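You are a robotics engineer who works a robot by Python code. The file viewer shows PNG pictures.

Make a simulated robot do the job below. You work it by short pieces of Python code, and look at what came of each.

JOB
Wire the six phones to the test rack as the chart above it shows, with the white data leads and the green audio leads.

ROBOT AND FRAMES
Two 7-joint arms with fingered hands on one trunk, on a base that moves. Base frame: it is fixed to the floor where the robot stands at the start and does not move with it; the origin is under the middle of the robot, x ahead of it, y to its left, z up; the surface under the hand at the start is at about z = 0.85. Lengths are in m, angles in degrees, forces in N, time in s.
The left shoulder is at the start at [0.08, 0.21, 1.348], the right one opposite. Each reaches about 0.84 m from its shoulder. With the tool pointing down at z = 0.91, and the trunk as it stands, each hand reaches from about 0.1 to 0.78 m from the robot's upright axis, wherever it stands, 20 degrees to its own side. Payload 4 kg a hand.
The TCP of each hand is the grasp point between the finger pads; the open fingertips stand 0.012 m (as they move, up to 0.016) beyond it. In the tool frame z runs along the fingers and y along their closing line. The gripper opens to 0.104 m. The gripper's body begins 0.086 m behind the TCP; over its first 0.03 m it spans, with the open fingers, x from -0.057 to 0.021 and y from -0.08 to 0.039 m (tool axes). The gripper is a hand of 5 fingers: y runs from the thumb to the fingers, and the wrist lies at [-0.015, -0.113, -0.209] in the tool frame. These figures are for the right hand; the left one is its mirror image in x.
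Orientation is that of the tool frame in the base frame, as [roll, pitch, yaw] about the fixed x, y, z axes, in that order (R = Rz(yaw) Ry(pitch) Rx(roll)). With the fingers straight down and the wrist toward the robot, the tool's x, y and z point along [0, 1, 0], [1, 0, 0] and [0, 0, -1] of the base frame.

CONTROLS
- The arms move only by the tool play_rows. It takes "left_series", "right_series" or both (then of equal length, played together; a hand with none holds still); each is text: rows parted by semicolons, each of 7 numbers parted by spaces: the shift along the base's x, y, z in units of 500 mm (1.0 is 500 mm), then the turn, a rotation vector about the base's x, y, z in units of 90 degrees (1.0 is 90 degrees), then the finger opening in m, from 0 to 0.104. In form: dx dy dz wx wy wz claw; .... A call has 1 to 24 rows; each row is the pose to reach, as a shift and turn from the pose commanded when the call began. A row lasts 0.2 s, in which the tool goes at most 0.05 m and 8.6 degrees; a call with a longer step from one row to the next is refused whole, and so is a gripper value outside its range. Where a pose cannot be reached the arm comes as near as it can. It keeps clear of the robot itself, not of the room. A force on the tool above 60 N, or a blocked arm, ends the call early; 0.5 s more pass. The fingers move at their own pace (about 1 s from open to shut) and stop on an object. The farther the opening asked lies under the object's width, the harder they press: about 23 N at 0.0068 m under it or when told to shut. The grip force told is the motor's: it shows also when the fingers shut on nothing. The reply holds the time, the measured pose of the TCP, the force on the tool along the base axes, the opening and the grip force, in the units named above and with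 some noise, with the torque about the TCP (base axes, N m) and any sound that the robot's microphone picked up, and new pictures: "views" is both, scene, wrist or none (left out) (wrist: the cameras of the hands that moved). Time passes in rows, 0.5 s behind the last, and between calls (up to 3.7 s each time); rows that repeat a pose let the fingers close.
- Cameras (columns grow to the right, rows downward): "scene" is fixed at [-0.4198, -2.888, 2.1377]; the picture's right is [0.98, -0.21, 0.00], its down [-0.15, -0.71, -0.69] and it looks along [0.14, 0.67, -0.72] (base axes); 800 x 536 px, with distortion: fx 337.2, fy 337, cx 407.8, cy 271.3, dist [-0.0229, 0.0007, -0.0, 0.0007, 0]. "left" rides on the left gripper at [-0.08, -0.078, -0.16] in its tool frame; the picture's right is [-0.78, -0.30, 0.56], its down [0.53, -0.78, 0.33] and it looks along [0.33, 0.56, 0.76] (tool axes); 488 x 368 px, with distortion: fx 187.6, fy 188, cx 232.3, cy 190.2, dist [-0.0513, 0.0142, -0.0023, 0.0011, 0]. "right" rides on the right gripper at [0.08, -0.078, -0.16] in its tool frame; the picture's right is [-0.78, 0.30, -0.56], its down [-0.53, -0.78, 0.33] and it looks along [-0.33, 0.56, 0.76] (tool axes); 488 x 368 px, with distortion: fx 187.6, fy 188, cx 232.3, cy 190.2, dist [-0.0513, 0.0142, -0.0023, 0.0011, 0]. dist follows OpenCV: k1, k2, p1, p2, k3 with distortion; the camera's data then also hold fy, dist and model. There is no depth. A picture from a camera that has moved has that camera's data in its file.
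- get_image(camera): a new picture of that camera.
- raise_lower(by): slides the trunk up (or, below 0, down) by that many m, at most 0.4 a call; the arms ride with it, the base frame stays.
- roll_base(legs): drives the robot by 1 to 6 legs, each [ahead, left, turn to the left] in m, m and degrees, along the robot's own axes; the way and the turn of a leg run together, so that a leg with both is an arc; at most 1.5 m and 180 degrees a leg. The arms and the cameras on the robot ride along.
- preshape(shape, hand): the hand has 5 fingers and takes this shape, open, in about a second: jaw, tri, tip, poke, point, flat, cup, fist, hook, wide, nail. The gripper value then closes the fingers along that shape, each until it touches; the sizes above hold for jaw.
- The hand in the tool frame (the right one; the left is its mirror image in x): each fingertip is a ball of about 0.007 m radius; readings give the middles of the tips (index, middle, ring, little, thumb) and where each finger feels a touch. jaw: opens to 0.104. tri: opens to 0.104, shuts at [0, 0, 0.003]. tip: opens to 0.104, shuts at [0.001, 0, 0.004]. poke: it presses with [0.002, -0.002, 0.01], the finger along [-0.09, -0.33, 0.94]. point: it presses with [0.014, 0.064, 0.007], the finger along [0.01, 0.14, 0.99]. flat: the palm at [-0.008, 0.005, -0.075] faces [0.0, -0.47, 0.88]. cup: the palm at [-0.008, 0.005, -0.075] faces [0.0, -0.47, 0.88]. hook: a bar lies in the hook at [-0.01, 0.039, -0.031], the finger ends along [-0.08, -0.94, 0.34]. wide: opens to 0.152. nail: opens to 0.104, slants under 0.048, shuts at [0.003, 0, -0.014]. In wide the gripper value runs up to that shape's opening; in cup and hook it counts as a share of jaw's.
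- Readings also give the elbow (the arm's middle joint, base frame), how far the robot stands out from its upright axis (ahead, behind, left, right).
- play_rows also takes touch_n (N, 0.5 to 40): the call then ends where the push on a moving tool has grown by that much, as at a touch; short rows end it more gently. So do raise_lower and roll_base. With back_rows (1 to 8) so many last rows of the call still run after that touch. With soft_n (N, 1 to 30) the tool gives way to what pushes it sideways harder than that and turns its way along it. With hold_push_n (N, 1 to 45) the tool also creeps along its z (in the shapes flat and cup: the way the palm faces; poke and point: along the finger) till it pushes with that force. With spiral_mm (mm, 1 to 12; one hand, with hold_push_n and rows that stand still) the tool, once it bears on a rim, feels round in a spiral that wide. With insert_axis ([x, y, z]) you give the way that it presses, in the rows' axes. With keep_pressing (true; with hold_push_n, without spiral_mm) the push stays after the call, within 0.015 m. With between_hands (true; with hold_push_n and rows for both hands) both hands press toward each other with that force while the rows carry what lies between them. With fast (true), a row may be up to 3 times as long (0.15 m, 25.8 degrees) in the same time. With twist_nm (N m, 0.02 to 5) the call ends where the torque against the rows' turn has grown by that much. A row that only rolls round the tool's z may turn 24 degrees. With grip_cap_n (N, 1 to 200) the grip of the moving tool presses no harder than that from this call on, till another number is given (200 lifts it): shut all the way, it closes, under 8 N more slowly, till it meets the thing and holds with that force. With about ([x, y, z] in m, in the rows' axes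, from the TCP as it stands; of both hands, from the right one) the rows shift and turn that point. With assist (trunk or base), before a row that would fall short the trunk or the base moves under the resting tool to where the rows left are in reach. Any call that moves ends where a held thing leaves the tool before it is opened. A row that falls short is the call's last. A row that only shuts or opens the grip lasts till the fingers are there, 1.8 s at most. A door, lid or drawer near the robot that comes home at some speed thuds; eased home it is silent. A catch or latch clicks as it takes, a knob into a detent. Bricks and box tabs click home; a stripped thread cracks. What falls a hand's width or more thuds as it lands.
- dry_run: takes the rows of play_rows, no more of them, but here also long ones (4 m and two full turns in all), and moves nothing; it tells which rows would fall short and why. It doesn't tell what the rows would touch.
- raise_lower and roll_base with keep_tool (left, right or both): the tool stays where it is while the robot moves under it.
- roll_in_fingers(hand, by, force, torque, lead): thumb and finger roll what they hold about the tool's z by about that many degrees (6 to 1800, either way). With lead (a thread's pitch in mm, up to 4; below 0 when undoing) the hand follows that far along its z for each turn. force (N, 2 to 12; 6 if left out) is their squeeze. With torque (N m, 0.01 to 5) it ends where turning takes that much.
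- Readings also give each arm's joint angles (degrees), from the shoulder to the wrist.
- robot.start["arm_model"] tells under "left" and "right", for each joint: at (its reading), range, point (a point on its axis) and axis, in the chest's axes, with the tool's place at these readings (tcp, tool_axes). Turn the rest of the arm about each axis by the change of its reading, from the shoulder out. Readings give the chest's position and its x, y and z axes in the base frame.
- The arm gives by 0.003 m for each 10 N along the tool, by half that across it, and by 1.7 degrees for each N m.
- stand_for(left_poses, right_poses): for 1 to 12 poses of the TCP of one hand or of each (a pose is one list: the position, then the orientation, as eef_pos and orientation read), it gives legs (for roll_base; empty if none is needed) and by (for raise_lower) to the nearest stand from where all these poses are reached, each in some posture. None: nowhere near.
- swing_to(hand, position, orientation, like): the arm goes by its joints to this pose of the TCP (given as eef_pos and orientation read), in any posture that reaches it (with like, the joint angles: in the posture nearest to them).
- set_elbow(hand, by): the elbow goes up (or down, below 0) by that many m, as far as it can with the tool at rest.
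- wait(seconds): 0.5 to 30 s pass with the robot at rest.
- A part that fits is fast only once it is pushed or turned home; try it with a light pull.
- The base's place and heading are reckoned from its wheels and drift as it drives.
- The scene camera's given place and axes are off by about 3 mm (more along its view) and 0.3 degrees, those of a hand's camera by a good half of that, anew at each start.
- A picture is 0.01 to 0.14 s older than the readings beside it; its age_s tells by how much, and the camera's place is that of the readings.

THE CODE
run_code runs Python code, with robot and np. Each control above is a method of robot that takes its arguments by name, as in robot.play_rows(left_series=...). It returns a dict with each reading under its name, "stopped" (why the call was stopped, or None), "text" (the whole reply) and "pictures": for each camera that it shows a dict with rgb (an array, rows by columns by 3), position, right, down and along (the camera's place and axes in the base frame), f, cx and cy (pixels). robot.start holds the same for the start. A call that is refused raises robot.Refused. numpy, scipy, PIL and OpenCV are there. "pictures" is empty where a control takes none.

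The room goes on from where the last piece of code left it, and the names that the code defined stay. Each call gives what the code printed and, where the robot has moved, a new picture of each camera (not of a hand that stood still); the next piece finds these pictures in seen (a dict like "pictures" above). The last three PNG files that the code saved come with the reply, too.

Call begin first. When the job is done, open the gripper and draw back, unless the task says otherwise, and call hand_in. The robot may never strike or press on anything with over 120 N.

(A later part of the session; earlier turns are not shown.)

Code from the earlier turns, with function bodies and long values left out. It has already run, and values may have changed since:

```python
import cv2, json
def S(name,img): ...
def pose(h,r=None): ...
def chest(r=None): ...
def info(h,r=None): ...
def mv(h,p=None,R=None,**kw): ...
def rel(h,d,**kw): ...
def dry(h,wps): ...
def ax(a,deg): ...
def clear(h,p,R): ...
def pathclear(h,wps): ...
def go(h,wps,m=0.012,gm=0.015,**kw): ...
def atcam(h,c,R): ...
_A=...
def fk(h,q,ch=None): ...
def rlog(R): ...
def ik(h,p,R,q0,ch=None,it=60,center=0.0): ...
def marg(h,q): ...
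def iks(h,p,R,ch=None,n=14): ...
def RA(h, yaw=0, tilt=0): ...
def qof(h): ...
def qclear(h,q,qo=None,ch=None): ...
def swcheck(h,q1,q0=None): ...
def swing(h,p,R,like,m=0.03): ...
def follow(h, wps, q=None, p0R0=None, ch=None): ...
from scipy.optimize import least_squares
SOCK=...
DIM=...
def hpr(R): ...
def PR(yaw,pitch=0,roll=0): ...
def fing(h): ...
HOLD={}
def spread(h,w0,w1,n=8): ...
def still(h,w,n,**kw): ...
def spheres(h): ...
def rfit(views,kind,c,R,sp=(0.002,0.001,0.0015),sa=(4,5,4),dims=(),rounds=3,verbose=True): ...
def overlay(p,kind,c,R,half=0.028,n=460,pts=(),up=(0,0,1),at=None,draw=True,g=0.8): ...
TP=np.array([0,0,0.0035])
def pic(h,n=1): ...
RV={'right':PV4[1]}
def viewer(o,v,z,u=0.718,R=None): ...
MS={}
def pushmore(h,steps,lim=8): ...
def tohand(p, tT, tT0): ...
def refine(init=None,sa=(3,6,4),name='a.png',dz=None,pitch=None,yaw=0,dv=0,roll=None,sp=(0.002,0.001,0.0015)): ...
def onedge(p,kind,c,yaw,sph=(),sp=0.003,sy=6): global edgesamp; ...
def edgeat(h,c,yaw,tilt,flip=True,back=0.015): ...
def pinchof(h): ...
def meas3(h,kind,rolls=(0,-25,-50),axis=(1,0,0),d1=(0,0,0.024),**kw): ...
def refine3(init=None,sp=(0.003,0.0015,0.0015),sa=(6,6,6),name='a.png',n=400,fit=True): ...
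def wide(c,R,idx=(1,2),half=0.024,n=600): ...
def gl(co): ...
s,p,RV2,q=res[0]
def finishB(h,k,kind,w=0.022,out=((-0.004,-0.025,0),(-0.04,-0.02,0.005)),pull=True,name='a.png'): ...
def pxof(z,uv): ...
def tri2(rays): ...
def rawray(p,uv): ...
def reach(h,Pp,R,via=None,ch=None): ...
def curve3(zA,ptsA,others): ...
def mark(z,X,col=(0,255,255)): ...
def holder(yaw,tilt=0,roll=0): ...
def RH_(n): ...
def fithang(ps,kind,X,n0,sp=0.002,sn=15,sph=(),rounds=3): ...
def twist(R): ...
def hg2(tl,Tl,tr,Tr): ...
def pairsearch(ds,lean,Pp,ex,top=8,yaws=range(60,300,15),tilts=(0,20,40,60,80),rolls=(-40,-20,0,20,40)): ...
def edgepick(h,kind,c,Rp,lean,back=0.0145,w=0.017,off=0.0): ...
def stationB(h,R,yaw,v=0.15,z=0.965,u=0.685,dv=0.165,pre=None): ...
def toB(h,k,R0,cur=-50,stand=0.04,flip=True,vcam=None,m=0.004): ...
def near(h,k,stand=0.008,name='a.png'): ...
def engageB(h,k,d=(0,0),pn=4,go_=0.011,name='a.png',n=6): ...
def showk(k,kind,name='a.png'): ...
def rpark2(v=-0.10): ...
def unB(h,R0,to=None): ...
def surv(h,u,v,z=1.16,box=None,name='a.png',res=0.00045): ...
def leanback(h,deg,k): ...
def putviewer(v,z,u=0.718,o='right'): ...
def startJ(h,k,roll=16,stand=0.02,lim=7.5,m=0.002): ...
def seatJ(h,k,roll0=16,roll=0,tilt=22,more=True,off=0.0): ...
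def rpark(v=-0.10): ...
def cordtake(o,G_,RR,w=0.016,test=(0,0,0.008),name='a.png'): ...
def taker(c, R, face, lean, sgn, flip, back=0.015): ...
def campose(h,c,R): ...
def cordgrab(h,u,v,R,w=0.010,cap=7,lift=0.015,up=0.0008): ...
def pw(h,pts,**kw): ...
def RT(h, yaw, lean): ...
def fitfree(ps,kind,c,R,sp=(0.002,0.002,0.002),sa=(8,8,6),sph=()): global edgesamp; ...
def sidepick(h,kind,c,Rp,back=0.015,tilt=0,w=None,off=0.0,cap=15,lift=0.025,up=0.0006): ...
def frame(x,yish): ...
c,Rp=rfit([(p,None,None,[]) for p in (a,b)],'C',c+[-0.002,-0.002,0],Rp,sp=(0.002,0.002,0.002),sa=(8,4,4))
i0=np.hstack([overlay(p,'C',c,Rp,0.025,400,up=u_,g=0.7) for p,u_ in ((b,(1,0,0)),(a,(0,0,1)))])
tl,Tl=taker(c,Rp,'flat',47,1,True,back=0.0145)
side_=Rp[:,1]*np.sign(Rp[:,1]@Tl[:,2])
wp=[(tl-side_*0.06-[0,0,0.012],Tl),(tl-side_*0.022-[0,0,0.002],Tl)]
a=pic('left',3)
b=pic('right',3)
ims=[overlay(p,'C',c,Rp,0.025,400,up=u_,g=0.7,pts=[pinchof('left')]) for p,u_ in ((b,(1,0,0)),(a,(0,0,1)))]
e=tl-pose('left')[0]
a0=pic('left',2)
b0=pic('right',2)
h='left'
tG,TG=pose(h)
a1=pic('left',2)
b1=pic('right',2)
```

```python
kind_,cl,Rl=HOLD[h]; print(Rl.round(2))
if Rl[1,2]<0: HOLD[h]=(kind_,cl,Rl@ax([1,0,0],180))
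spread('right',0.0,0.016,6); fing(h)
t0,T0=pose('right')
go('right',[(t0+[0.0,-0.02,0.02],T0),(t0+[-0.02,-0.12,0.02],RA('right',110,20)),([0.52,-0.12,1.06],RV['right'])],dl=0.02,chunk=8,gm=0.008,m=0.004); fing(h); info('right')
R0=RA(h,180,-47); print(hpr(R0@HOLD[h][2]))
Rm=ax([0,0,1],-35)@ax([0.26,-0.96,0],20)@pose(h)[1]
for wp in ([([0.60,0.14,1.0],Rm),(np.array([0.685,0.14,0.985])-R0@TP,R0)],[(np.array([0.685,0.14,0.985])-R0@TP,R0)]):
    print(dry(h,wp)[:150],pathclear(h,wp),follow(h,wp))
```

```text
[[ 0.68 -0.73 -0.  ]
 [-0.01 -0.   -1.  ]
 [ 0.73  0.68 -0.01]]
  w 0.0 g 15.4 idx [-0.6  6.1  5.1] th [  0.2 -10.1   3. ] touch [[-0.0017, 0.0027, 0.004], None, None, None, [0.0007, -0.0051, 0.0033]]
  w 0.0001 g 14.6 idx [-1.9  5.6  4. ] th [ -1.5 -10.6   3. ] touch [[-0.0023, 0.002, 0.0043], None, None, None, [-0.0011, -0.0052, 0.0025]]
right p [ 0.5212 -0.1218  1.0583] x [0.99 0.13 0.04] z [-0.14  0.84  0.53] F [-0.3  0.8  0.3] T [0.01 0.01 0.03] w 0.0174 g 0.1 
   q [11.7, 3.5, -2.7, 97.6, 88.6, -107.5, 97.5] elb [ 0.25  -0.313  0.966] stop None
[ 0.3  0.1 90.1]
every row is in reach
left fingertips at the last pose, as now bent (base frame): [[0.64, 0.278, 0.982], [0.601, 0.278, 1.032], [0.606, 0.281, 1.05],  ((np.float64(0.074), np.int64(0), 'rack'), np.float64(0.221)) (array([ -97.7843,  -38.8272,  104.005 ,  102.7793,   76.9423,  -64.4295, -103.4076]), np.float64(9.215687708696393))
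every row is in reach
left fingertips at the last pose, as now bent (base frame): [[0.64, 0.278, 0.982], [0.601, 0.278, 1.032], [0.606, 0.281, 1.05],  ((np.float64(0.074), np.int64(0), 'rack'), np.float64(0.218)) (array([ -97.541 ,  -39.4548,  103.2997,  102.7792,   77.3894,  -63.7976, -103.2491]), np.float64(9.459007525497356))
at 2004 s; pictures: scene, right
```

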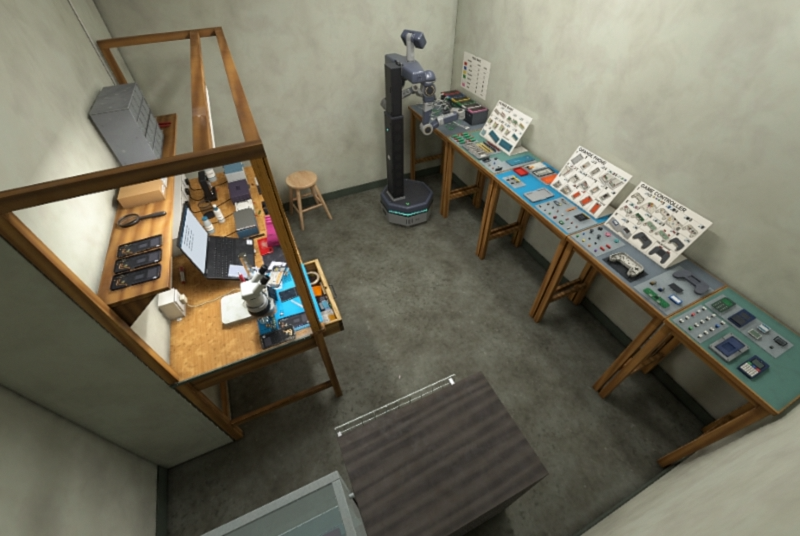

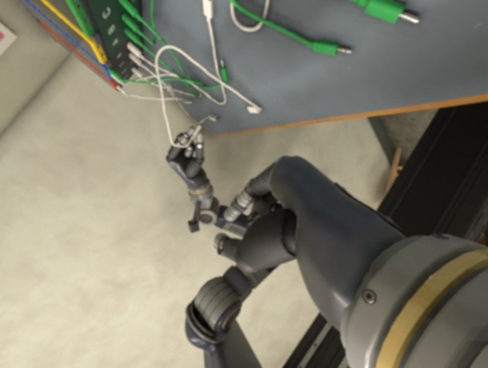

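```python
go(h,[([0.60,0.13,1.0],Rm),(np.array([0.68,0.11,0.98])-R0@TP,R0)],m=0.004,gm=0.01,dl=0.02,da=5,chunk=6,hold=1); fing(h); info(h)
p,Rr=viewer('right',0.11-0.165,0.965,u=0.715)
go('right',[(p+[-0.03,-0.08,0.02],Rr),(p,Rr)],m=0.005,gm=0.008,chunk=8,hold=2); info('right')
c,R=meas3(h,'C'); info(h)
```

```text
w 0.0001 g 14.5 idx [-1.9  5.6  4. ] th [ -1.5 -10.6   3. ] touch [[-0.0018, 0.0025, 0.0035], None, None, None, [-0.0013, -0.0046, 0.0026]]
left p [0.6784 0.1098 0.9815] x [ 0.68 -0.    0.73] z [ 0.73  0.   -0.68] F [-0.   0.4 -0.2] T [ 0.02 -0.   -0.01] w 0.0001 g 14.5 
   q [-97.4, -38.3, 98.1, 106.3, 72.3, -60.3, -98.2] elb [0.262 0.293 1.033] stop None
right p [0.6125 0.1089 0.9809] x [0.99 0.13 0.05] z [-0.14  0.83  0.54] F [ 0.2 -0.1 -0.5] T [-0.    0.04  0.  ] w 0.0174 g 0.1 
   q [-16.4, 27.5, -17.8, 54.2, 97.5, -66.5, 78.7] elb [ 0.373 -0.284  0.993] stop None
locate right 2 0 shift [-0.2   0.13 -0.66] rot [0.08 0.07 0.08] med 0.42
C tip [699.3 112.  975. ] hpr [ 7.7 -2.9 77.4] sd [0.14 0.15 0.22 1.45 0.81 0.61] noise [7.3, 13.6, 15.5] {}
  rel. to pinch (mm) [13.3 -3.1  0.9]
left p [0.6774 0.1114 0.9809] x [0.68 0.56 0.47] z [ 0.73 -0.52 -0.44] F [0.4 1.7 0.1] T [-0.01  0.01  0.01] w 0.001 g 15.0 
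   q [-93.2, -21.8, 109.4, 79.8, 118.2, -72.4, -123.0] elb [0.242 0.216 0.984] stop None
at 2021 s; pictures: scene, right, left, a.png
```

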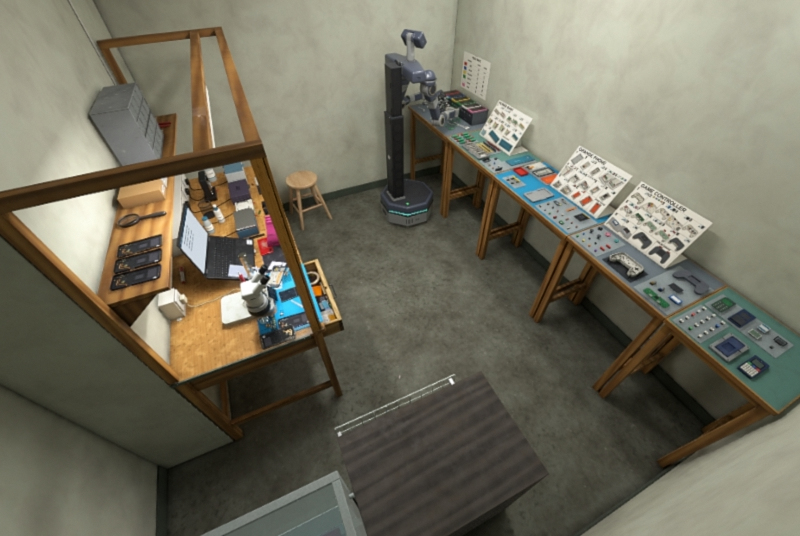

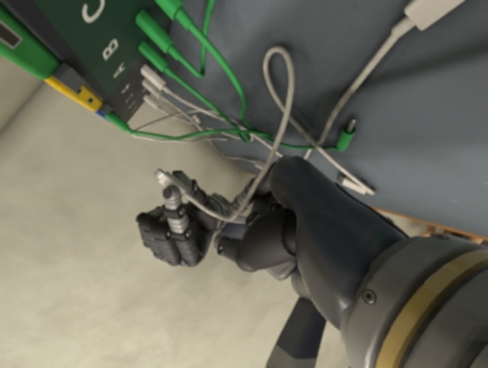

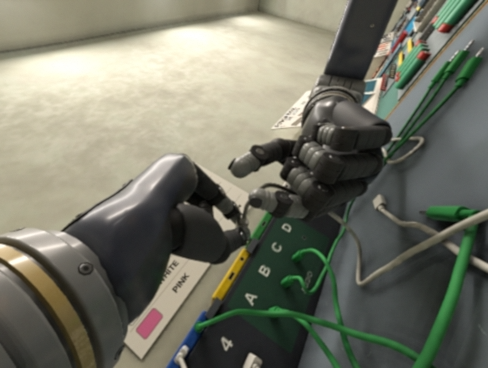

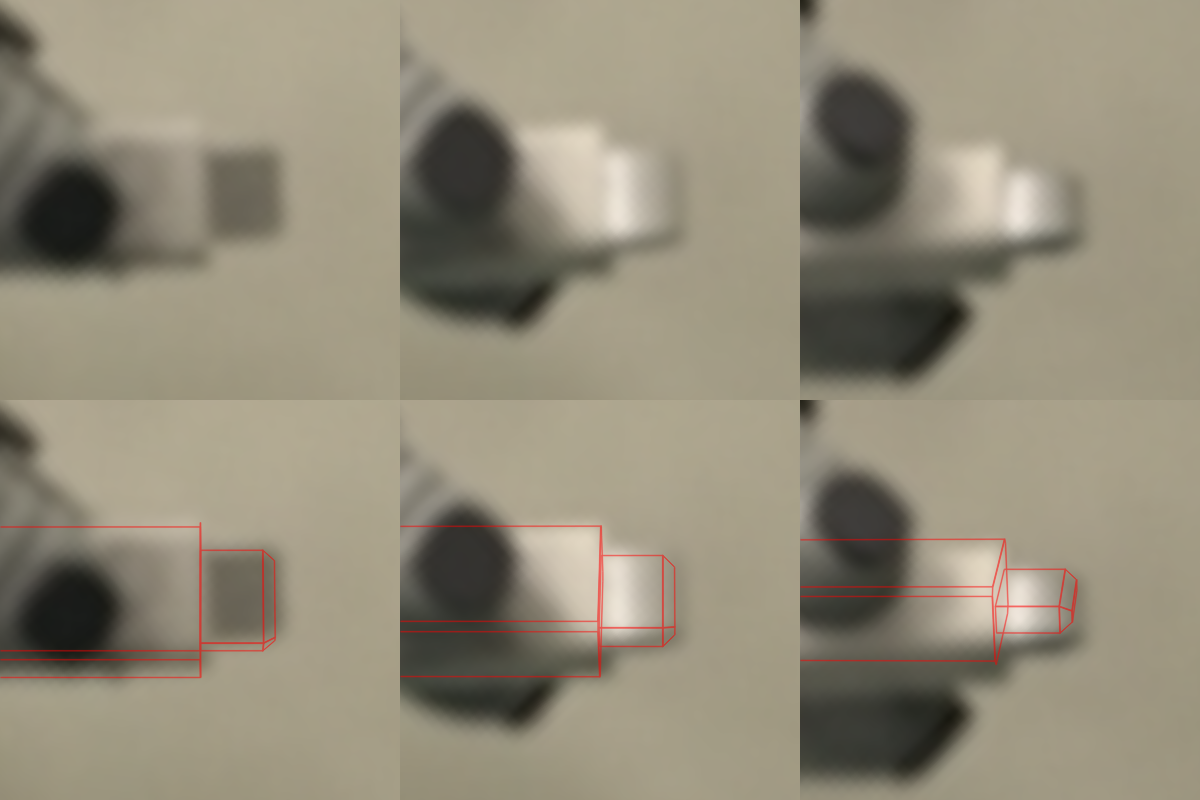

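```python
M=MS['m']
c,R=refine3(init=(c,R),sp=(0.002,0.002,0.002),sa=(8,8,8),name='b.png')
S('a.png',wide(c,R,idx=(0,1,2),half=0.028,n=500))
```

```text
C tip [699.5 111.7 974.8] hpr [ 7.7 -2.6 76. ] sd [0.09 0.11 0.17 1.24 0.63 0.43] noise [4.3, 12.4, 12.9] {}
  rel. to pinch (mm) [13.5 -3.5  1.1]
at 2021 s; pictures: b.png, a.png
```

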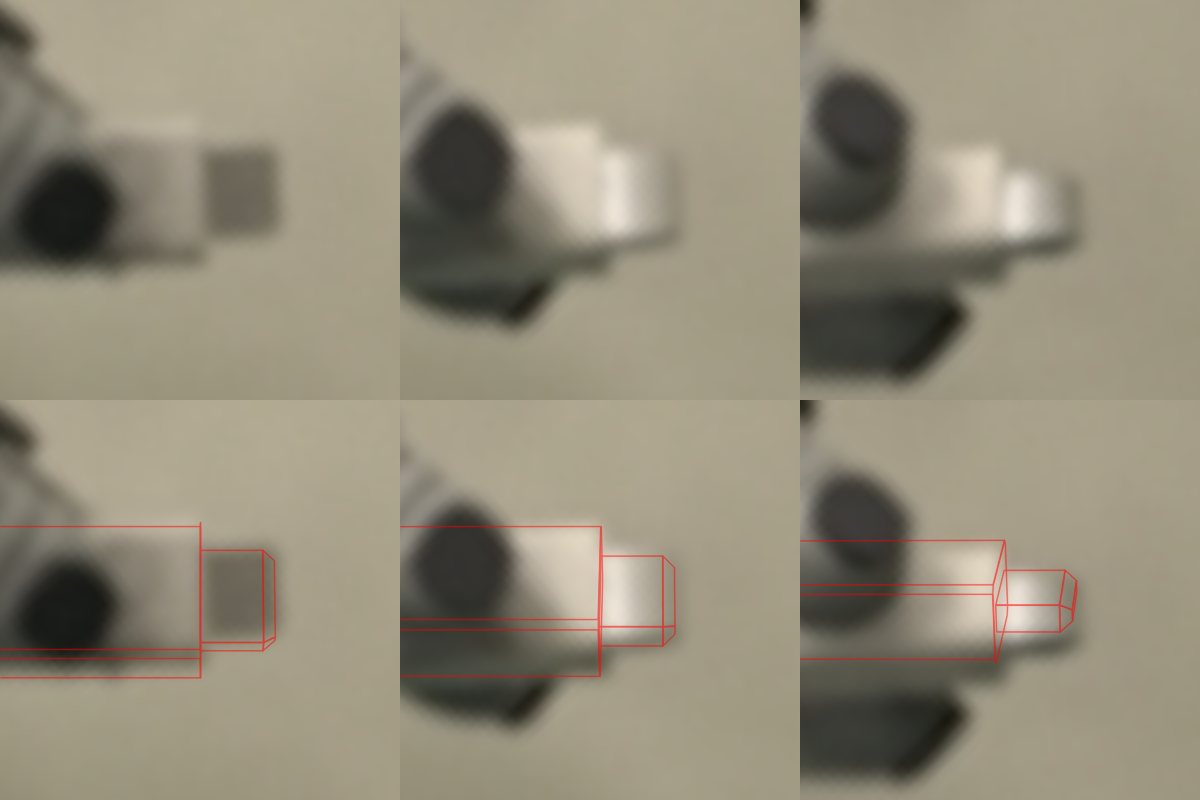

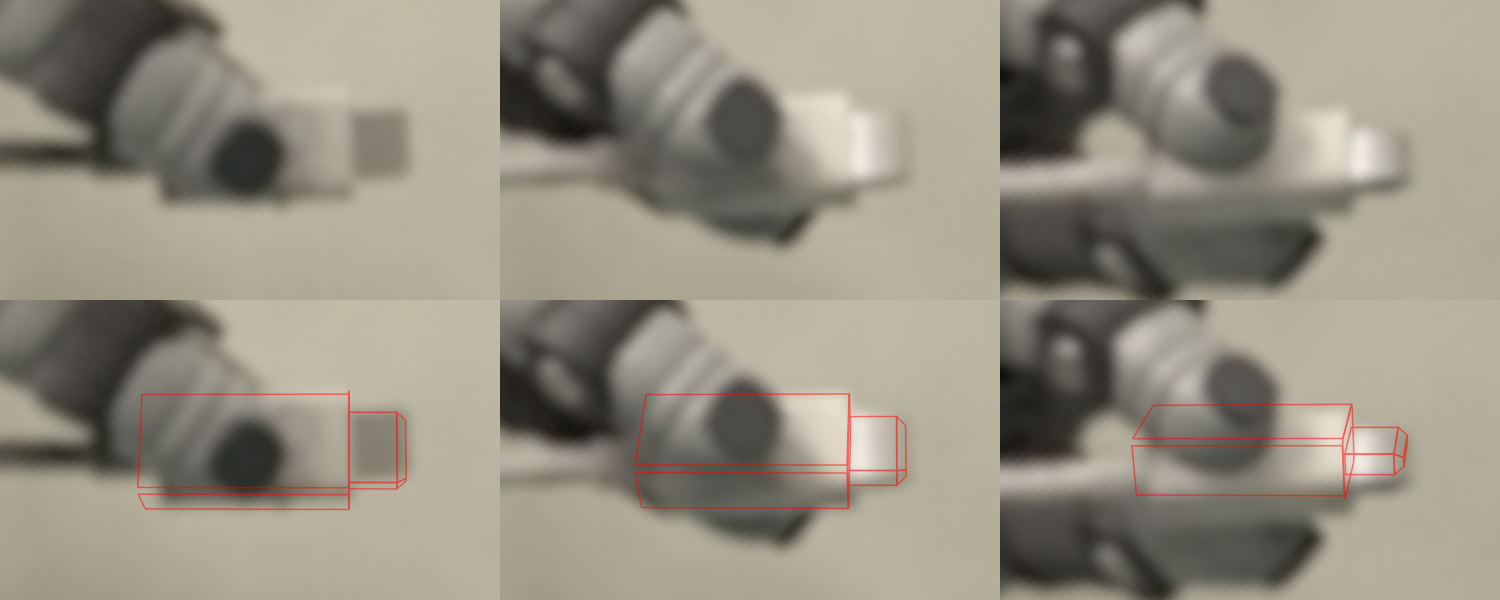

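```python
def nudge(c,R,dt=(0,0,0),ny=0,nz=0,dr=0):
    # shift of the body front in plug axes (mm); nose toward +y / +z (deg); roll
    return c+R@np.array(dt)*1e-3,R@ax([0,0,1],ny)@ax([0,1,0],-nz)@ax([1,0,0],dr)
c2,R2=nudge(c,R,(0.3,0.6,-1.5),ny=2,nz=3.5,dr=12); print(hpr(R2))
c3,R3=refine3(init=(c2,R2),sp=(0.001,0.001,0.001),sa=(1.5,3,3),name='b.png')
S('a.png',wide(c2,R2,idx=(0,1,2),half=0.028,n=500))
```

```text
[ 4.8  0.1 88. ]
C tip [699.2 113.7 975.3] hpr [ 9.5 -1.5 89.1] sd [0.09 0.1  0.17 1.01 0.63 0.46] noise [4.4, 15.0, 11.0] {}
  rel. to pinch (mm) [13.4 -2.9  0.5]
at 2021 s; pictures: b.png, a.png
```

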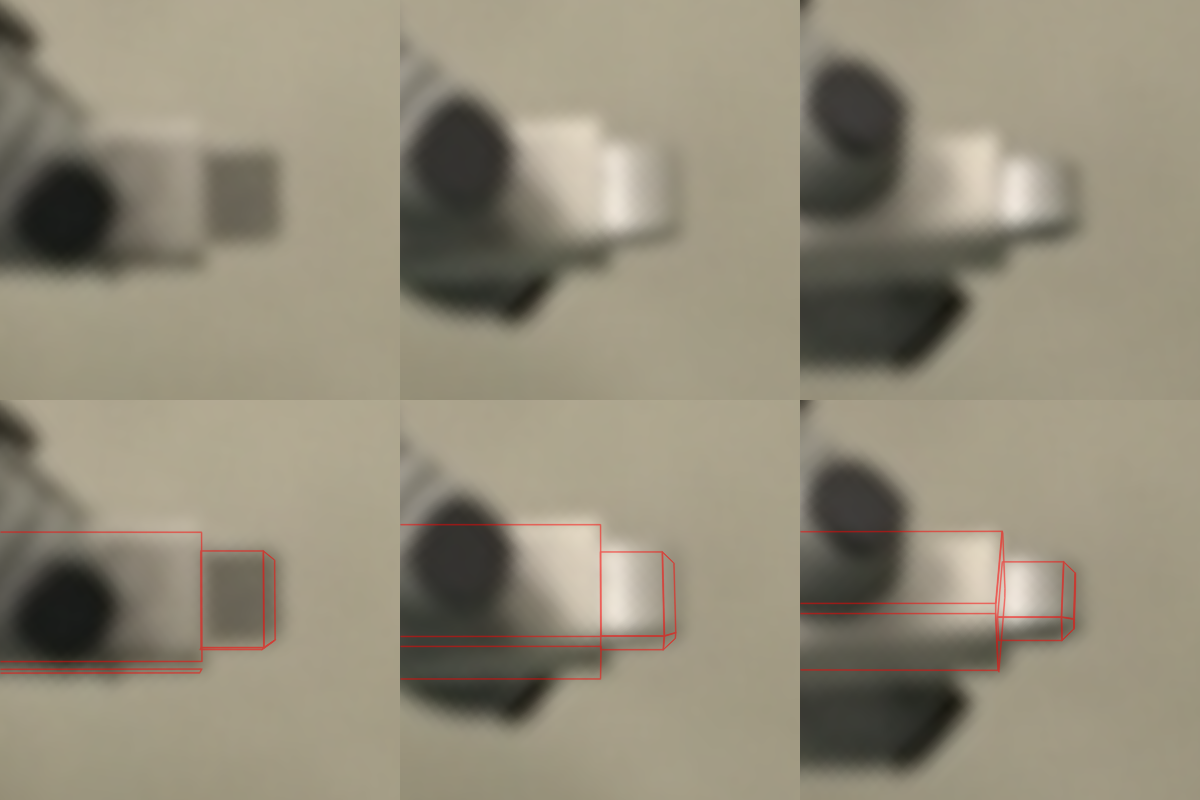

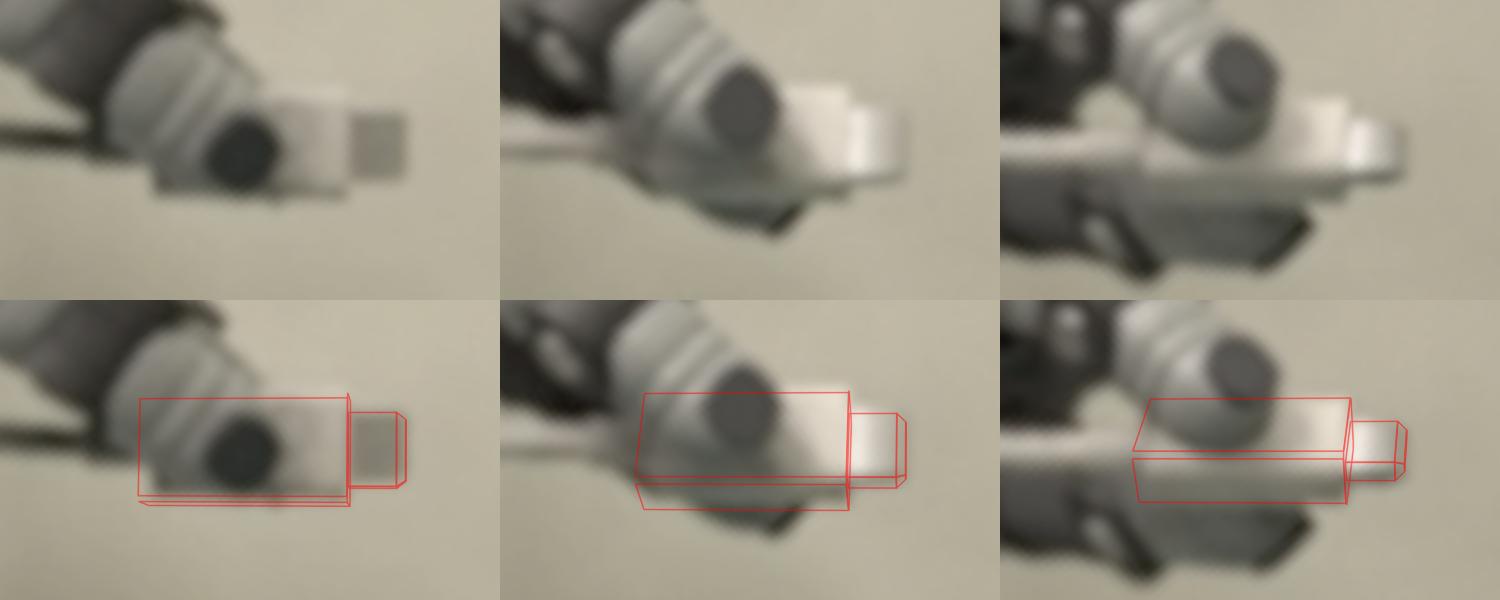

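```python
c2,R2=nudge(c2,R2,(0,0.7,-0.5)); refine3(init=(c2,R2),fit=False,name='b.png')
t0,T0=pose('right'); go('right',[(t0-T0[:,2]*0.03+[-0.01,-0.02,0],T0)],dl=0.008,m=0.004,gm=0.004,hold=1); fing(h)
k='Dyellow'
toB(h,k,R0)
near(h,k)
```

```text
rel. to pinch (mm) [13.7 -2.8 -1. ]
  w 0.0007 g 15.1 idx [-1.6  4.8  3.8] th [-0.8 -9.4  2.9] touch [[-0.0021, 0.0013, 0.0041], None, None, None, [-0.0014, -0.0048, 0.0025]]
Traceback (most recent call last):
  File "code286", line 4, in <module>
    toB(h,k,R0)
    ~~~^^^^^^^^
  File "code157", line 13, in toB
    go(h,[(Pp+(Pg-Pp)*[0,x/80,x/80]-ax([1,0,0],x)@R0@TP,ax([1,0,0],x)@R0) for x in (20,40,60)]+[(tg,Tg)],m=m,gm=0.01,dl=0.015,da=5,chunk=8,hold=2); info(h); fing(h)
    ~~^^^^^^^^^^^^^^^^^^^^^^^^^^^^^^^^^^^^^^^^^^^^^^^^^^^^^^^^^^^^^^^^^^^^^^^^^^^^^^^^^^^^^^^^^^^^^^^^^^^^^^^^^^^^^^^^^^^^^^^^^^^^^^^^^^^^^^^^^^^^
  File "code10", line 34, in go
    if c[0]<m or g<gm: raise Abort(f'clearance {c} handgap {g}')
                       ^^^^^^^^^^^^^^^^^^^^^^^^^^^^^^^^^^^^^^^^^
Abort: clearance (np.float64(0.048), np.int64(1), 'rack') handgap -0.001
at 2029 s; pictures: scene, right, left, b.png
```

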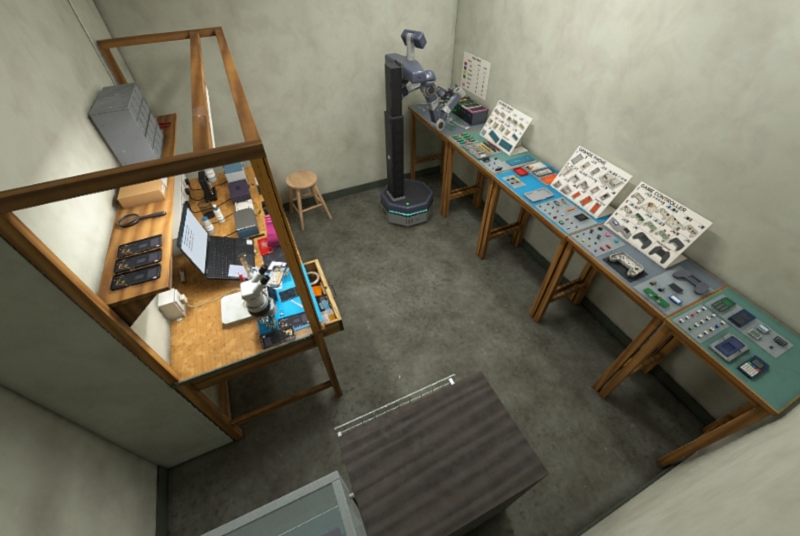

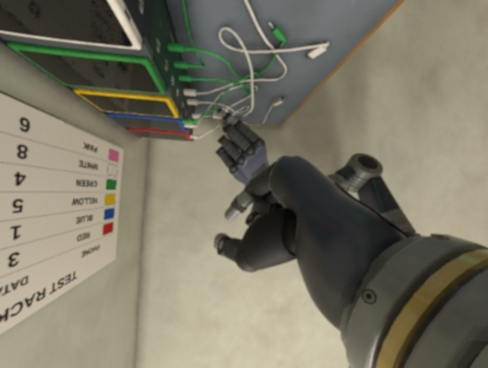

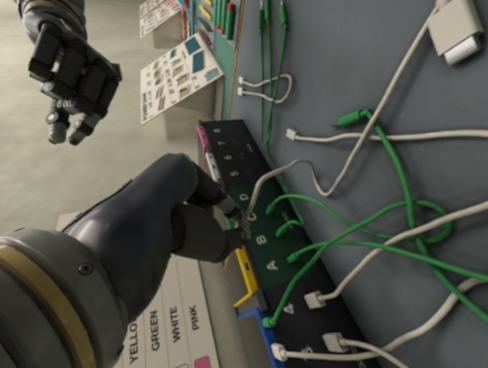

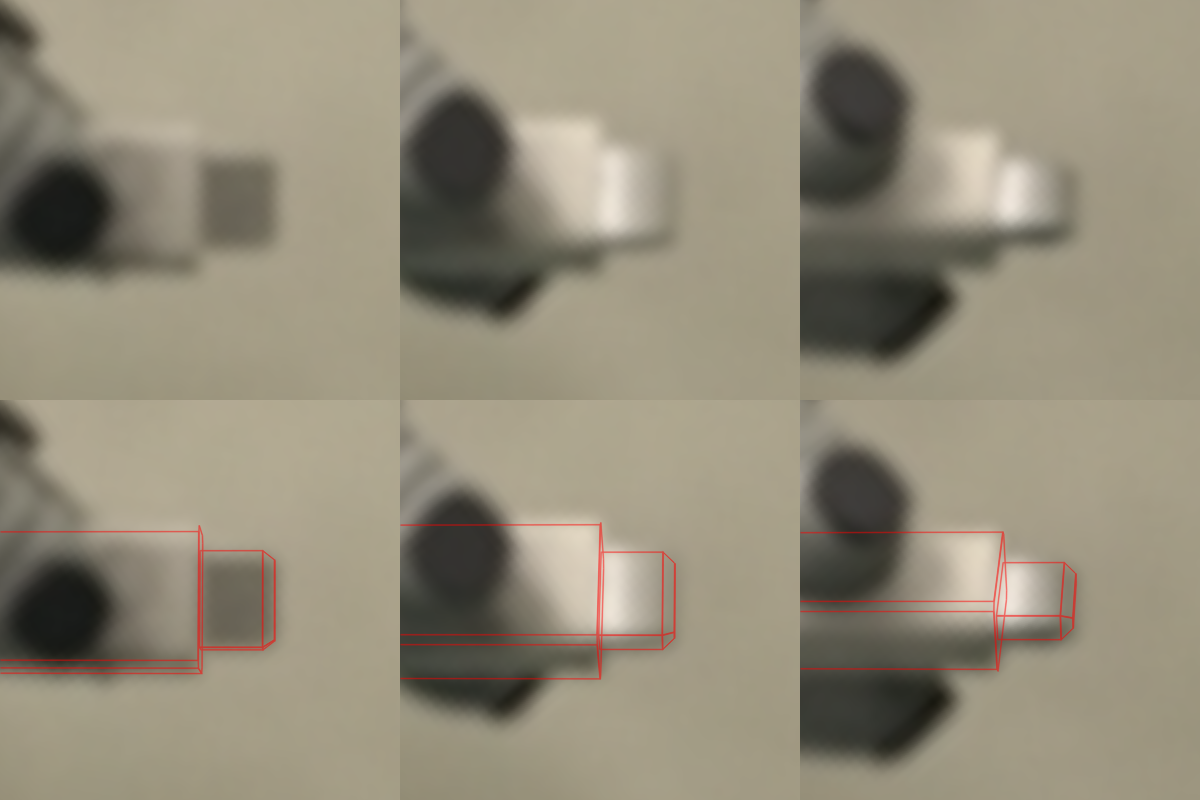

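```python
kind_,cl,Rl=HOLD[h]; print(Rl.round(2)); info('right'); print(RV2.round(2))
Tg=PR(0.1)@Rl.T; tipl=cl+Rl[:,0]*DIM['C']['l']
for st in (0.04,0.008,-0.007):
    tg=SOCK[k]-[st,0,0]-Tg@tipl
    for dv in (0.185,0.21,0.24):
        pv,_=atcam('right',[0.765,SOCK[k][1]-dv,1.083],RV2); print(st,dv,pv.round(3),np.round(hg2(tg,Tg,pv,RV2),3),clear(h,tg,Tg))
```

```text
[[ 0.68 -0.72 -0.08]
 [-0.08  0.04 -1.  ]
 [ 0.72  0.69 -0.03]]
right p [ 0.6595 -0.0372  1.1499] x [ 0.83 -0.28 -0.48] z [0.48 0.8  0.36] F [0.1 0.2 0.4] T [-0.02  0.   -0.01] w 0.0174 g 0.1 
   q [0.8, 22.6, -12.5, 103.3, 70.9, -76.0, 160.1] elb [ 0.348 -0.317  0.983] stop None
[[ 0.83 -0.28  0.48]
 [-0.28  0.53  0.8 ]
 [-0.48 -0.8   0.36]]
0.04 0.185 [0.753 0.138 1.117] [ 0.018 11.    11.   ] (np.float64(0.048), np.int64(1), 'rack')
0.04 0.21 [0.753 0.113 1.117] [ 0.02 11.   10.  ] (np.float64(0.048), np.int64(1), 'rack')
0.04 0.24 [0.753 0.083 1.117] [ 0.026 11.    10.   ] (np.float64(0.048), np.int64(1), 'rack')
0.008 0.185 [0.753 0.138 1.117] [-0.009 11.    10.   ] (np.float64(0.017), np.int64(1), 'rack')
0.008 0.21 [0.753 0.113 1.117] [-0.009 11.    10.   ] (np.float64(0.017), np.int64(1), 'rack')
0.008 0.24 [0.753 0.083 1.117] [-0.004 11.     9.   ] (np.float64(0.017), np.int64(1), 'rack')
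-0.007 0.185 [0.753 0.138 1.117] [-0.022 11.    10.   ] (np.float64(0.004), np.int64(0), 'rack')
-0.007 0.21 [0.753 0.113 1.117] [-0.022 11.    10.   ] (np.float64(0.004), np.int64(0), 'rack')
-0.007 0.24 [0.753 0.083 1.117] [-0.017 11.     9.   ] (np.float64(0.004), np.int64(0), 'rack')
at 2029 s; pictures: none, as the robot has not moved
```

```python
def losgap(h,t,T,cam,X):
    c_,r_=spheres(h); A=t+c_[2:]@T.T; d=X-cam; s=np.clip((A-cam)@d/(d@d),0,1); return (np.linalg.norm(cam+s[:,None]*d-A,axis=1)-r_[2:]).min()
tg=SOCK[k]+[0.007,0,0]-Tg@tipl; tg8=SOCK[k]-[0.008,0,0]-Tg@tipl
for uc in (0.765,0.79,0.81):
  for dv in (0.15,0.185):
    for zc in (1.083,1.12):
      for rz in (0,20):
        Rv=ax([0,0,1],rz)@RV2; cam=np.array([uc,SOCK[k][1]-dv,zc]); pv,_=atcam('right',cam,Rv)
        g=hg2(tg,Tg,pv,Rv)[0]
        if g>0.008:
            q,mm=follow('right',[(pv,Rv)])
            print(uc,dv,zc,rz,round(g,3),clear('right',pv,Rv),round(losgap(h,tg8,Tg,cam,SOCK[k]-[0.008,0,0]),3),None if q is None else (q.round(0),round(mm)))
```

```text
0.79 0.15 1.12 0 0.015 (np.float64(0.114), np.int64(12), 'back') 0.028 (array([-24.,  55., -16.,  51.,  73., -49., 151.]), 11)
0.79 0.15 1.12 20 0.017 (np.float64(0.108), np.int64(12), 'back') 0.028 (array([-20.,  56., -16.,  50.,  86., -69., 140.]), 14)
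0.79 0.185 1.12 0 0.021 (np.float64(0.114), np.int64(12), 'back') 0.028 (array([-20.,  52., -16.,  57.,  73., -53., 152.]), 12)
0.79 0.185 1.12 20 0.01 (np.float64(0.108), np.int64(12), 'back') 0.028 (array([-16.,  53., -16.,  56.,  86., -73., 141.]), 15)
0.81 0.15 1.083 20 0.013 (np.float64(0.083), np.int64(12), 'rack') 0.031 (array([-21.,  57., -15.,  40.,  88., -69., 130.]), 16)
0.81 0.15 1.12 0 0.028 (np.float64(0.094), np.int64(12), 'back') 0.03 (array([-25.,  59., -14.,  44.,  76., -49., 146.]), 11)
0.81 0.15 1.12 20 0.032 (np.float64(0.088), np.int64(12), 'back') 0.03 (array([-21.,  60., -15.,  43.,  87., -70., 136.]), 14)
0.81 0.185 1.083 0 0.016 (np.float64(0.083), np.int64(12), 'rack') 0.031 (array([-21.,  53., -14.,  47.,  78., -51., 141.]), 14)
0.81 0.185 1.12 0 0.036 (np.float64(0.094), np.int64(12), 'back') 0.03 (array([-20.,  56., -15.,  50.,  75., -53., 148.]), 12)
0.81 0.185 1.12 20 0.025 (np.float64(0.088), np.int64(12), 'back') 0.03 (array([-16.,  56., -16.,  49.,  87., -74., 138.]), 16)
at 2029 s; pictures: none, as the robot has not moved
```

```python
RV3=ax([0,0,1],15)@RV2
def toB2(h,k,R0,cur=-50,stand=0.04,flip=True,m=0.004,dv=0.16,uc=0.80,zc=1.12):
    kind,cl,Rl=HOLD[h]
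    if flip and kind!='J' and Rl[1,2]>0: Rl=Rl@ax([1,0,0],180); HOLD[h]=(kind,cl,Rl)
    Pp=pinchof(h)
    if cur: go(h,[(Pp-ax([1,0,0],x)@R0@TP,ax([1,0,0],x)@R0) for x in np.linspace(cur,0,6)[1:]],m=0.003,gm=0.004,chunk=8)
    pv,_=atcam('right',[uc,SOCK[k][1]-dv,zc],RV3); p0,T0=pose('right'); w2=pv+[-0.01,-0.06,0.04]
    go('right',([(p0+[-0.01,-0.08,0.03],T0),(np.array([0.66,min(p0[1]-0.08,w2[1]),1.15]),RV2)] if p0[2]<1.1 else [])+[(w2,RV3)],gm=0.004,chunk=8,m=0.005)
    Tg=PR(0.1)@Rl.T; tipl=cl+Rl[:,0]*DIM[kind]['l']; tg=SOCK[k]-[stand,0,0]-Tg@tipl; Pg=tg+Tg@TP
    go(h,[(Pp+(Pg-Pp)*[0,x/80,x/80]-ax([1,0,0],x)@R0@TP,ax([1,0,0],x)@R0) for x in (20,40,60)]+[(tg,Tg)],m=m,gm=0.01,dl=0.015,da=5,chunk=8,hold=2); info(h); fing(h)
    go('right',[(pv,RV3)],gm=0.01,chunk=8,m=0.005,hold=2); MS['k']=k; print('arms',qclear(h,qof(h)))
toB2(h,k,R0,cur=0)
near(h,k)
```

```text
Traceback (most recent call last):
  File "code289", line 12, in <module>
    toB2(h,k,R0,cur=0)
    ~~~~^^^^^^^^^^^^^^
  File "code289", line 10, in toB2
    go(h,[(Pp+(Pg-Pp)*[0,x/80,x/80]-ax([1,0,0],x)@R0@TP,ax([1,0,0],x)@R0) for x in (20,40,60)]+[(tg,Tg)],m=m,gm=0.01,dl=0.015,da=5,chunk=8,hold=2); info(h); fing(h)
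    ~~^^^^^^^^^^^^^^^^^^^^^^^^^^^^^^^^^^^^^^^^^^^^^^^^^^^^^^^^^^^^^^^^^^^^^^^^^^^^^^^^^^^^^^^^^^^^^^^^^^^^^^^^^^^^^^^^^^^^^^^^^^^^^^^^^^^^^^^^^^^^
  File "code10", line 36, in go
    if 'every row is in reach' not in t: raise Abort(t)
                                         ^^^^^^^^^^^^^^
Abort: left hand would fall short: row 2, 3, 4, 5 (row 2: joint 1 at its end (1 is at the shoulder); short by 0.006 m and 17.0 degrees; another posture of the arm reaches the last pose; with assist the robot looks for a place from which the rows are in reach)
left fingertips at the last pose, as now bent (base frame): [[0.662, 0.281, 0.955], [0.636, 0.224, 0.964], [0.645, 0.208, 0.964], [0.653, 0.197, 0.965], [0.662, 0.28, 0.971]]
at 2031 s; pictures: scene, right
```

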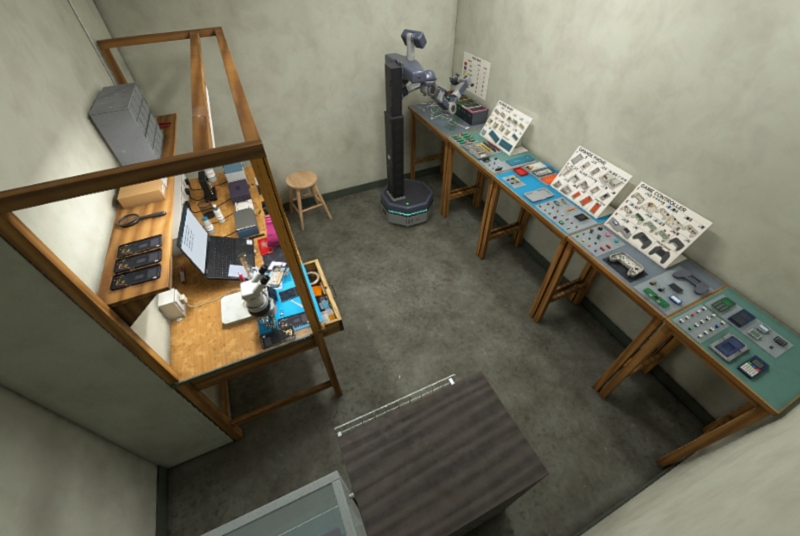

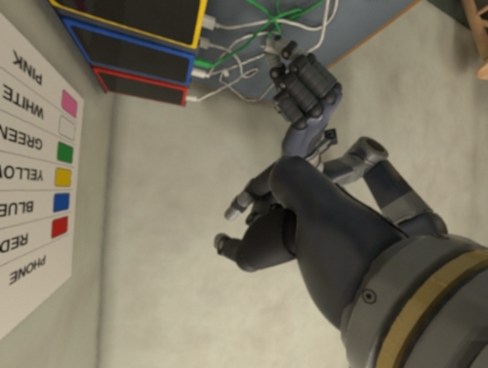

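```python
print(qof('left').round(0))
for kk in ('Dyellow','Dgreen','Dwhite','Dpink'):
    tg=SOCK[kk]+[0.007,0,0]-Tg@tipl; print(kk,'wrist',(tg+Tg@[0.015,-0.113,-0.209]).round(3))
    for m_,q,e in iks('left',tg,Tg)[:4]: print('    ',round(m_),q.round(0),e.round(2),np.round(qclear('left',q),3))
t0,T0=pose('left'); print('now')
for m_,q,e in iks('left',t0,T0)[:6]: print('    ',round(m_),q.round(0),e.round(2))
```

```text
[-97. -38.  98. 107.  73. -60. -98.]
Dyellow wrist [ 0.621 -0.031  1.079]
     43 [-64.  43.  73.  80. 102.  57.  45.] [ 0.33 -0.08  1.05] [0.004 0.035]
     36 [-32.  25.  16.  80. 128.  79.  56.] [0.35 0.05 0.99] [0.004 0.035]
     24 [  16.   83. -123.   80. -137.   85.  124.] [0.54 0.21 1.24] [0.004 0.018]
     19 [  20.   38.  -66.   80.  -17.  -96. -100.] [0.42 0.19 1.03] [0.004 0.035]
Dgreen wrist [ 0.621 -0.126  1.079]
     42 [-65.  45.  62.  69.  96.  68.  60.] [ 0.33 -0.08  1.05] [ 0.004 -0.011]
     38 [ -56.   37.   41.   69.  -71.  -77. -118.] [ 0.34 -0.04  1.02] [ 0.004 -0.011]
     37 [ -70.   66.   97.   69. -119.  -46. -115.] [ 0.33 -0.16  1.15] [ 0.004 -0.021]
     35 [-67.  77. 112.  69.  36.  38.  76.] [ 0.35 -0.17  1.21] [ 0.004 -0.028]
Dwhite wrist [ 0.621 -0.221  1.08 ]
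     42 [-65.  54.  60.  50.  85.  73.  75.] [ 0.34 -0.11  1.09] [ 0.004 -0.062]
     38 [ -62.   51.   50.   50.  -87.  -77. -105.] [ 0.35 -0.1   1.07] [ 0.004 -0.059]
     34 [-66.  77. 113.  50.  26.  54.  89.] [ 0.36 -0.17  1.21] [ 0.004 -0.09 ]
     31 [-54.  46.  28.  50. 110.  84.  76.] [ 0.37 -0.06  1.05] [ 0.004 -0.052]
Dpink wrist [ 0.621 -0.317  1.08 ]
     12 [ -55.   68.   62.   14. -110.  -81.  -84.] [ 0.4  -0.13  1.15] [ 0.001 -0.106]
     12 [-56.  71.  87.  14.  45.  79.  98.] [ 0.4  -0.14  1.17] [ 0.001 -0.1  ]
     12 [-46.  65. -28.  14. -24. -90. -80.] [ 0.45 -0.08  1.13] [ 0.001 -0.079]
     12 [-42.  71. -87.  14.  33. -89. -74.] [ 0.48 -0.07  1.17] [ 0.001 -0.1  ]
now
     34 [  61.   17.  -45.  106.   59.  -81. -108.] [0.28 0.18 0.98]
     31 [  76.   81. -113.  106.  -72.   17.   81.] [0.31 0.4  1.23]
     27 [  80.   71. -106.  106.   95.  -28.  -93.] [0.29 0.39 1.18]
     23 [   8.   14.   17.  106. -131.   92.   63.] [0.31 0.11 0.97]
     20 [  -5.   15.   33.  106.   46.  -95. -119.] [0.32 0.09 0.97]
     20 [-21.  97. 127. 106. 134.  95. -22.] [ 0.53 -0.01  1.32]
at 2031 s; pictures: none, as the robot has not moved
```

```python
for like in ([-5,15,33,106,46,-95,-119],[-30,10,55,106,52,-92,-115],[20,15,5,106,50,-90,-115]):
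    q,e,pts=ik('left',t0,T0,like); print(q.round(0),pts[3].round(2),swcheck('left',q))
    Pp=pinchof(h); tg=SOCK[k]-[0.04,0,0]-Tg@tipl; Pg=tg+Tg@TP
    wp=[(Pp+(Pg-Pp)*[0,x/80,x/80]-ax([1,0,0],x)@R0@TP,ax([1,0,0],x)@R0) for x in (20,40,60)]+[(tg,Tg)]
    qq,mm=follow(h,wp,q=q); print('   ->',None if qq is None else qq.round(0),mm)
```

```text
[  -5.   15.   33.  106.   46.  -95. -119.] [0.32 0.09 0.97] (array([0.022, 0.086]), array([0.59, 0.06, 0.88]), array([0.68, 0.12, 0.98]))
   -> [ -24.   16.    1.   90.  -48.  -86. -121.] 20.75290213554122
[ -22.   20.   54.  106.   40. -100. -124.] [0.34 0.06 0.98] (array([0.031, 0.086]), array([0.61, 0.08, 0.89]), array([0.68, 0.12, 0.98]))
   -> [ -40.   17.   21.   90.  -52.  -83. -124.] 17.193190900700102
[  19.   13.    4.  106.   51.  -90. -115.] [0.3  0.12 0.97] (array([0.01 , 0.086]), array([0.58, 0.04, 0.87]), array([0.68, 0.12, 0.98]))
   -> [  -2.   18.  -27.   90.  -41.  -91. -116.] 24.08321186214407
at 2031 s; pictures: none, as the robot has not moved
```

```python
def ikfix(h,p,R,q0,j,val):
    rg=_A[h][3]; old=rg[j].copy(); rg[j]=[val-1e-3,val+1e-3]; q0=np.array(q0,float); q0[j]=val
    try: q,e,pts=ik(h,p,R,q0)
    finally: rg[j]=old
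    return q,e,pts
def selfplan(h,j,target,step=12):
    t0,T0=pose(h); q=qof(h); out=[]
    for val in np.linspace(q[j],target,int(abs(target-q[j])/step)+2)[1:]:
        q1,e,pts=ikfix(h,t0,T0,q,j,val); c=swcheck(h,q1,q)
        out.append(q1); print(q1.round(0),round(e,4),pts[3].round(2),round(marg(h,q1)),c[0],'dip',round(t0[2]-c[1][2],3)); q=q1
    return out
plan=selfplan('left',0,-35)
```

```text
[-87. -49.  80. 108.  80. -47. -95.] 0.0504 [0.23 0.34 1.08] 17 [0.08  0.086] dip 0.023
[ -76.  -36.   78.  112.   74.  -54. -101.] 0.0614 [0.2  0.28 1.03] 30 [0.083 0.124] dip 0.033
[ -66.   21.  102.  113.   38. -100. -129.] 0.0825 [ 0.28 -0.    0.99] 15 [0.083 0.126] dip 0.033
[ -56.   39.  101.  112.   23. -113. -140.] 0.0979 [ 0.35 -0.06  1.04] 2 [0.083 0.121] dip 0.033
[ -45.   49.   97.  109.   10. -114. -152.] 0.0523 [ 0.4  -0.07  1.07] 1 [0.095 0.099] dip 0.023
[ -35.   67.  103.  106.  -13. -112. -172.] 0.001 [ 0.47 -0.07  1.15] 0 [0.078 0.066] dip 0.013
at 2031 s; pictures: none, as the robot has not moved
```

```python
def selfpath(h,j,sign,nsteps=60,ds=4.0,stop=None):
    t0,T0=pose(h); ch=chest(); q,e,_=ik(h,t0,T0,qof(h),ch); out=[]; prev=None
    for i in range(nsteps):
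        t,T,pts,axs=fk(h,q,ch); J=np.vstack([np.cross(axs,t-pts).T,0.25*axs.T]); n=np.linalg.svd(J)[2][-1]
        if prev is None: n=n*np.sign(n[j])*sign
        else: n=n*np.sign(n@prev)
        prev=n; q,e,pts=ik(h,t0,T0,q+n*ds,ch); out.append((q.copy(),pts[3].copy(),e))
        if marg(h,q)<1 or (stop and stop(q,pts[3])): break
    return out
sp=selfpath('left',2,-1,nsteps=110)
for q,e,er in sp[::5]: print(q.round(0),e.round(2),round(er,4))
```

```text
[-97. -40.  96. 106.  74. -58. -98.] [0.26 0.3  1.04] 0.0
[-96. -52.  87. 106.  81. -47. -95.] [0.27 0.35 1.09] 0.0
[-98. -64.  79. 106.  89. -35. -93.] [0.28 0.38 1.14] 0.0
at 2031 s; pictures: none, as the robot has not moved
```

```python
sp=selfpath('left',2,+1,nsteps=110)
for q,e,er in sp[::4]: print(q.round(0),e.round(2),round(er,4))
```

```text
[-98. -36. 100. 106.  72. -62. -99.] [0.26 0.28 1.02] 0.0
[-102.  -28.  109.  106.   67.  -70. -102.] [0.27 0.25 1.  ] 0.0
at 2031 s; pictures: none, as the robot has not moved
```

```python
from scipy.optimize import minimize
def planswing(h,q1,nmid=2,back=(-0.04,0,0.01)):
    q0=qof(h); ch=chest(); tA,TA=fk(h,q0,ch)[:2]; tB,TB=fk(h,np.array(q1,float),ch)[:2]; rg=_A[h][3]
    def pathq(x):
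        Q=np.vstack([q0,x.reshape(nmid,7),q1]); return np.vstack([np.linspace(Q[i],Q[i+1],7)[1:] for i in range(nmid+1)])
    def res(x):
        r=[]; Qs=pathq(x)
        for i,q in enumerate(Qs):
            s=(i+1)/len(Qs); t,T=fk(h,q,ch)[:2]; d=t-(tA+(tB-tA)*s)-np.array(back)*np.sin(np.pi*s)
            r+= [d[0]*0.5,d[1],d[2]*1.5]+list(0.05*rlog(T@(cv2.Rodrigues(rlog(TB@TA.T)*s)[0]@TA).T))
        return np.array(r)
    x0=np.linspace(q0,q1,nmid+2)[1:-1].ravel()
    s=least_squares(res,x0,bounds=(np.tile(rg[:,0]+6,nmid),np.tile(rg[:,1]-6,nmid)),x_scale=20,max_nfev=40)
    Q=np.vstack([q0,s.x.reshape(nmid,7),q1])
    for i in range(nmid+1): print(Q[i+1].round(0),swcheck(h,Q[i+1],Q[i]),'turn',round(np.degrees(np.linalg.norm(rlog(fk(h,Q[i+1],ch)[1]@TA.T)))))
    return Q[1:]
q,e,pts=ik('left',t0,T0,[-22,20,54,106,40,-100,-124]); Q=planswing('left',q,2)
```

```text
[ -81.    5.  111.  119.   51.  -86. -122.] (array([0.08 , 0.086]), array([0.63, 0.11, 0.98]), array([0.68, 0.11, 0.99])) turn 9
[ -23.    7.   52.  116.   50.  -94. -120.] (array([0.119, 0.101]), array([0.63, 0.11, 0.99]), array([0.64, 0.11, 0.99])) turn 4
[ -22.   20.   54.  106.   40. -100. -124.] (array([0.078, 0.087]), array([0.64, 0.11, 0.98]), array([0.68, 0.11, 0.99])) turn 0
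at 2031 s; pictures: none, as the robot has not moved
```

```python
def doswing(h,Q,m=0.02):
    for q in Q:
        t,T=fk(h,q,chest())[:2]; swing(h,t,T,q,m=m); print(qof(h).round(0))
doswing('left',Q); fing(h); info(h)
toB2(h,k,R0,cur=0)
near(h,k)
```

```text
[ -78.    6.  108.  120.   51.  -87. -122.]
[ -25.    7.   55.  117.   50.  -94. -120.]
[ -22.   19.   53.  107.   40. -100. -124.]
  w 0.0008 g 14.6 idx [-1.2  5.9  4.3] th [ -1.1 -10.6   1.5] touch [[-0.0023, 0.0023, 0.0042], None, None, None, [-0.0005, -0.0049, 0.0032]]
left p [0.6754 0.1091 0.9836] x [0.69 0.01 0.73] z [ 0.73  0.   -0.69] F [0.9 0.4 0.2] T [-0.01 -0.01 -0.01] w 0.0008 g 14.6 
   q [-21.8, 19.4, 53.2, 106.9, 40.1, -99.5, -123.6] elb [0.333 0.059 0.983] stop None
left p [0.7074 0.1278 0.959 ] x [ 0.69 -0.72 -0.09] z [ 0.72  0.69 -0.04] F [-0.5  0.6 -0.2] T [-0.01  0.02  0.01] w 0.0008 g 15.1 
   q [-39.3, 17.2, 20.0, 90.2, -52.1, -83.0, -123.9] elb [0.306 0.058 0.972] stop None
  w 0.0008 g 15.1 idx [-1.2  5.9  4.3] th [ -1.1 -10.6   1.5] touch [[-0.0026, 0.0027, 0.0033], None, None, None, [-0.0014, -0.0051, 0.0029]]
arms (np.float64(0.048628298856561766), np.float64(0.0205332148231172))
locate left 3 0 shift [ 0.26 -0.02  0.04] rot [-0.04 -0.03  0.02] med 0.4
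locate left 3 0 shift [ 0.38 -0.52  0.06] rot [-0.05 -0.04  0.03] med 0.13
tip [-8.3  0.4 -0.7] [-0.  -0.2 -0. ] F [0.02 0.13 0.14]
locate right 0 30 shift [0.32 0.05 0.01] rot [-0.   -0.05  0.01] med 0.24
at 2046 s; pictures: scene, right, left, a.png
```

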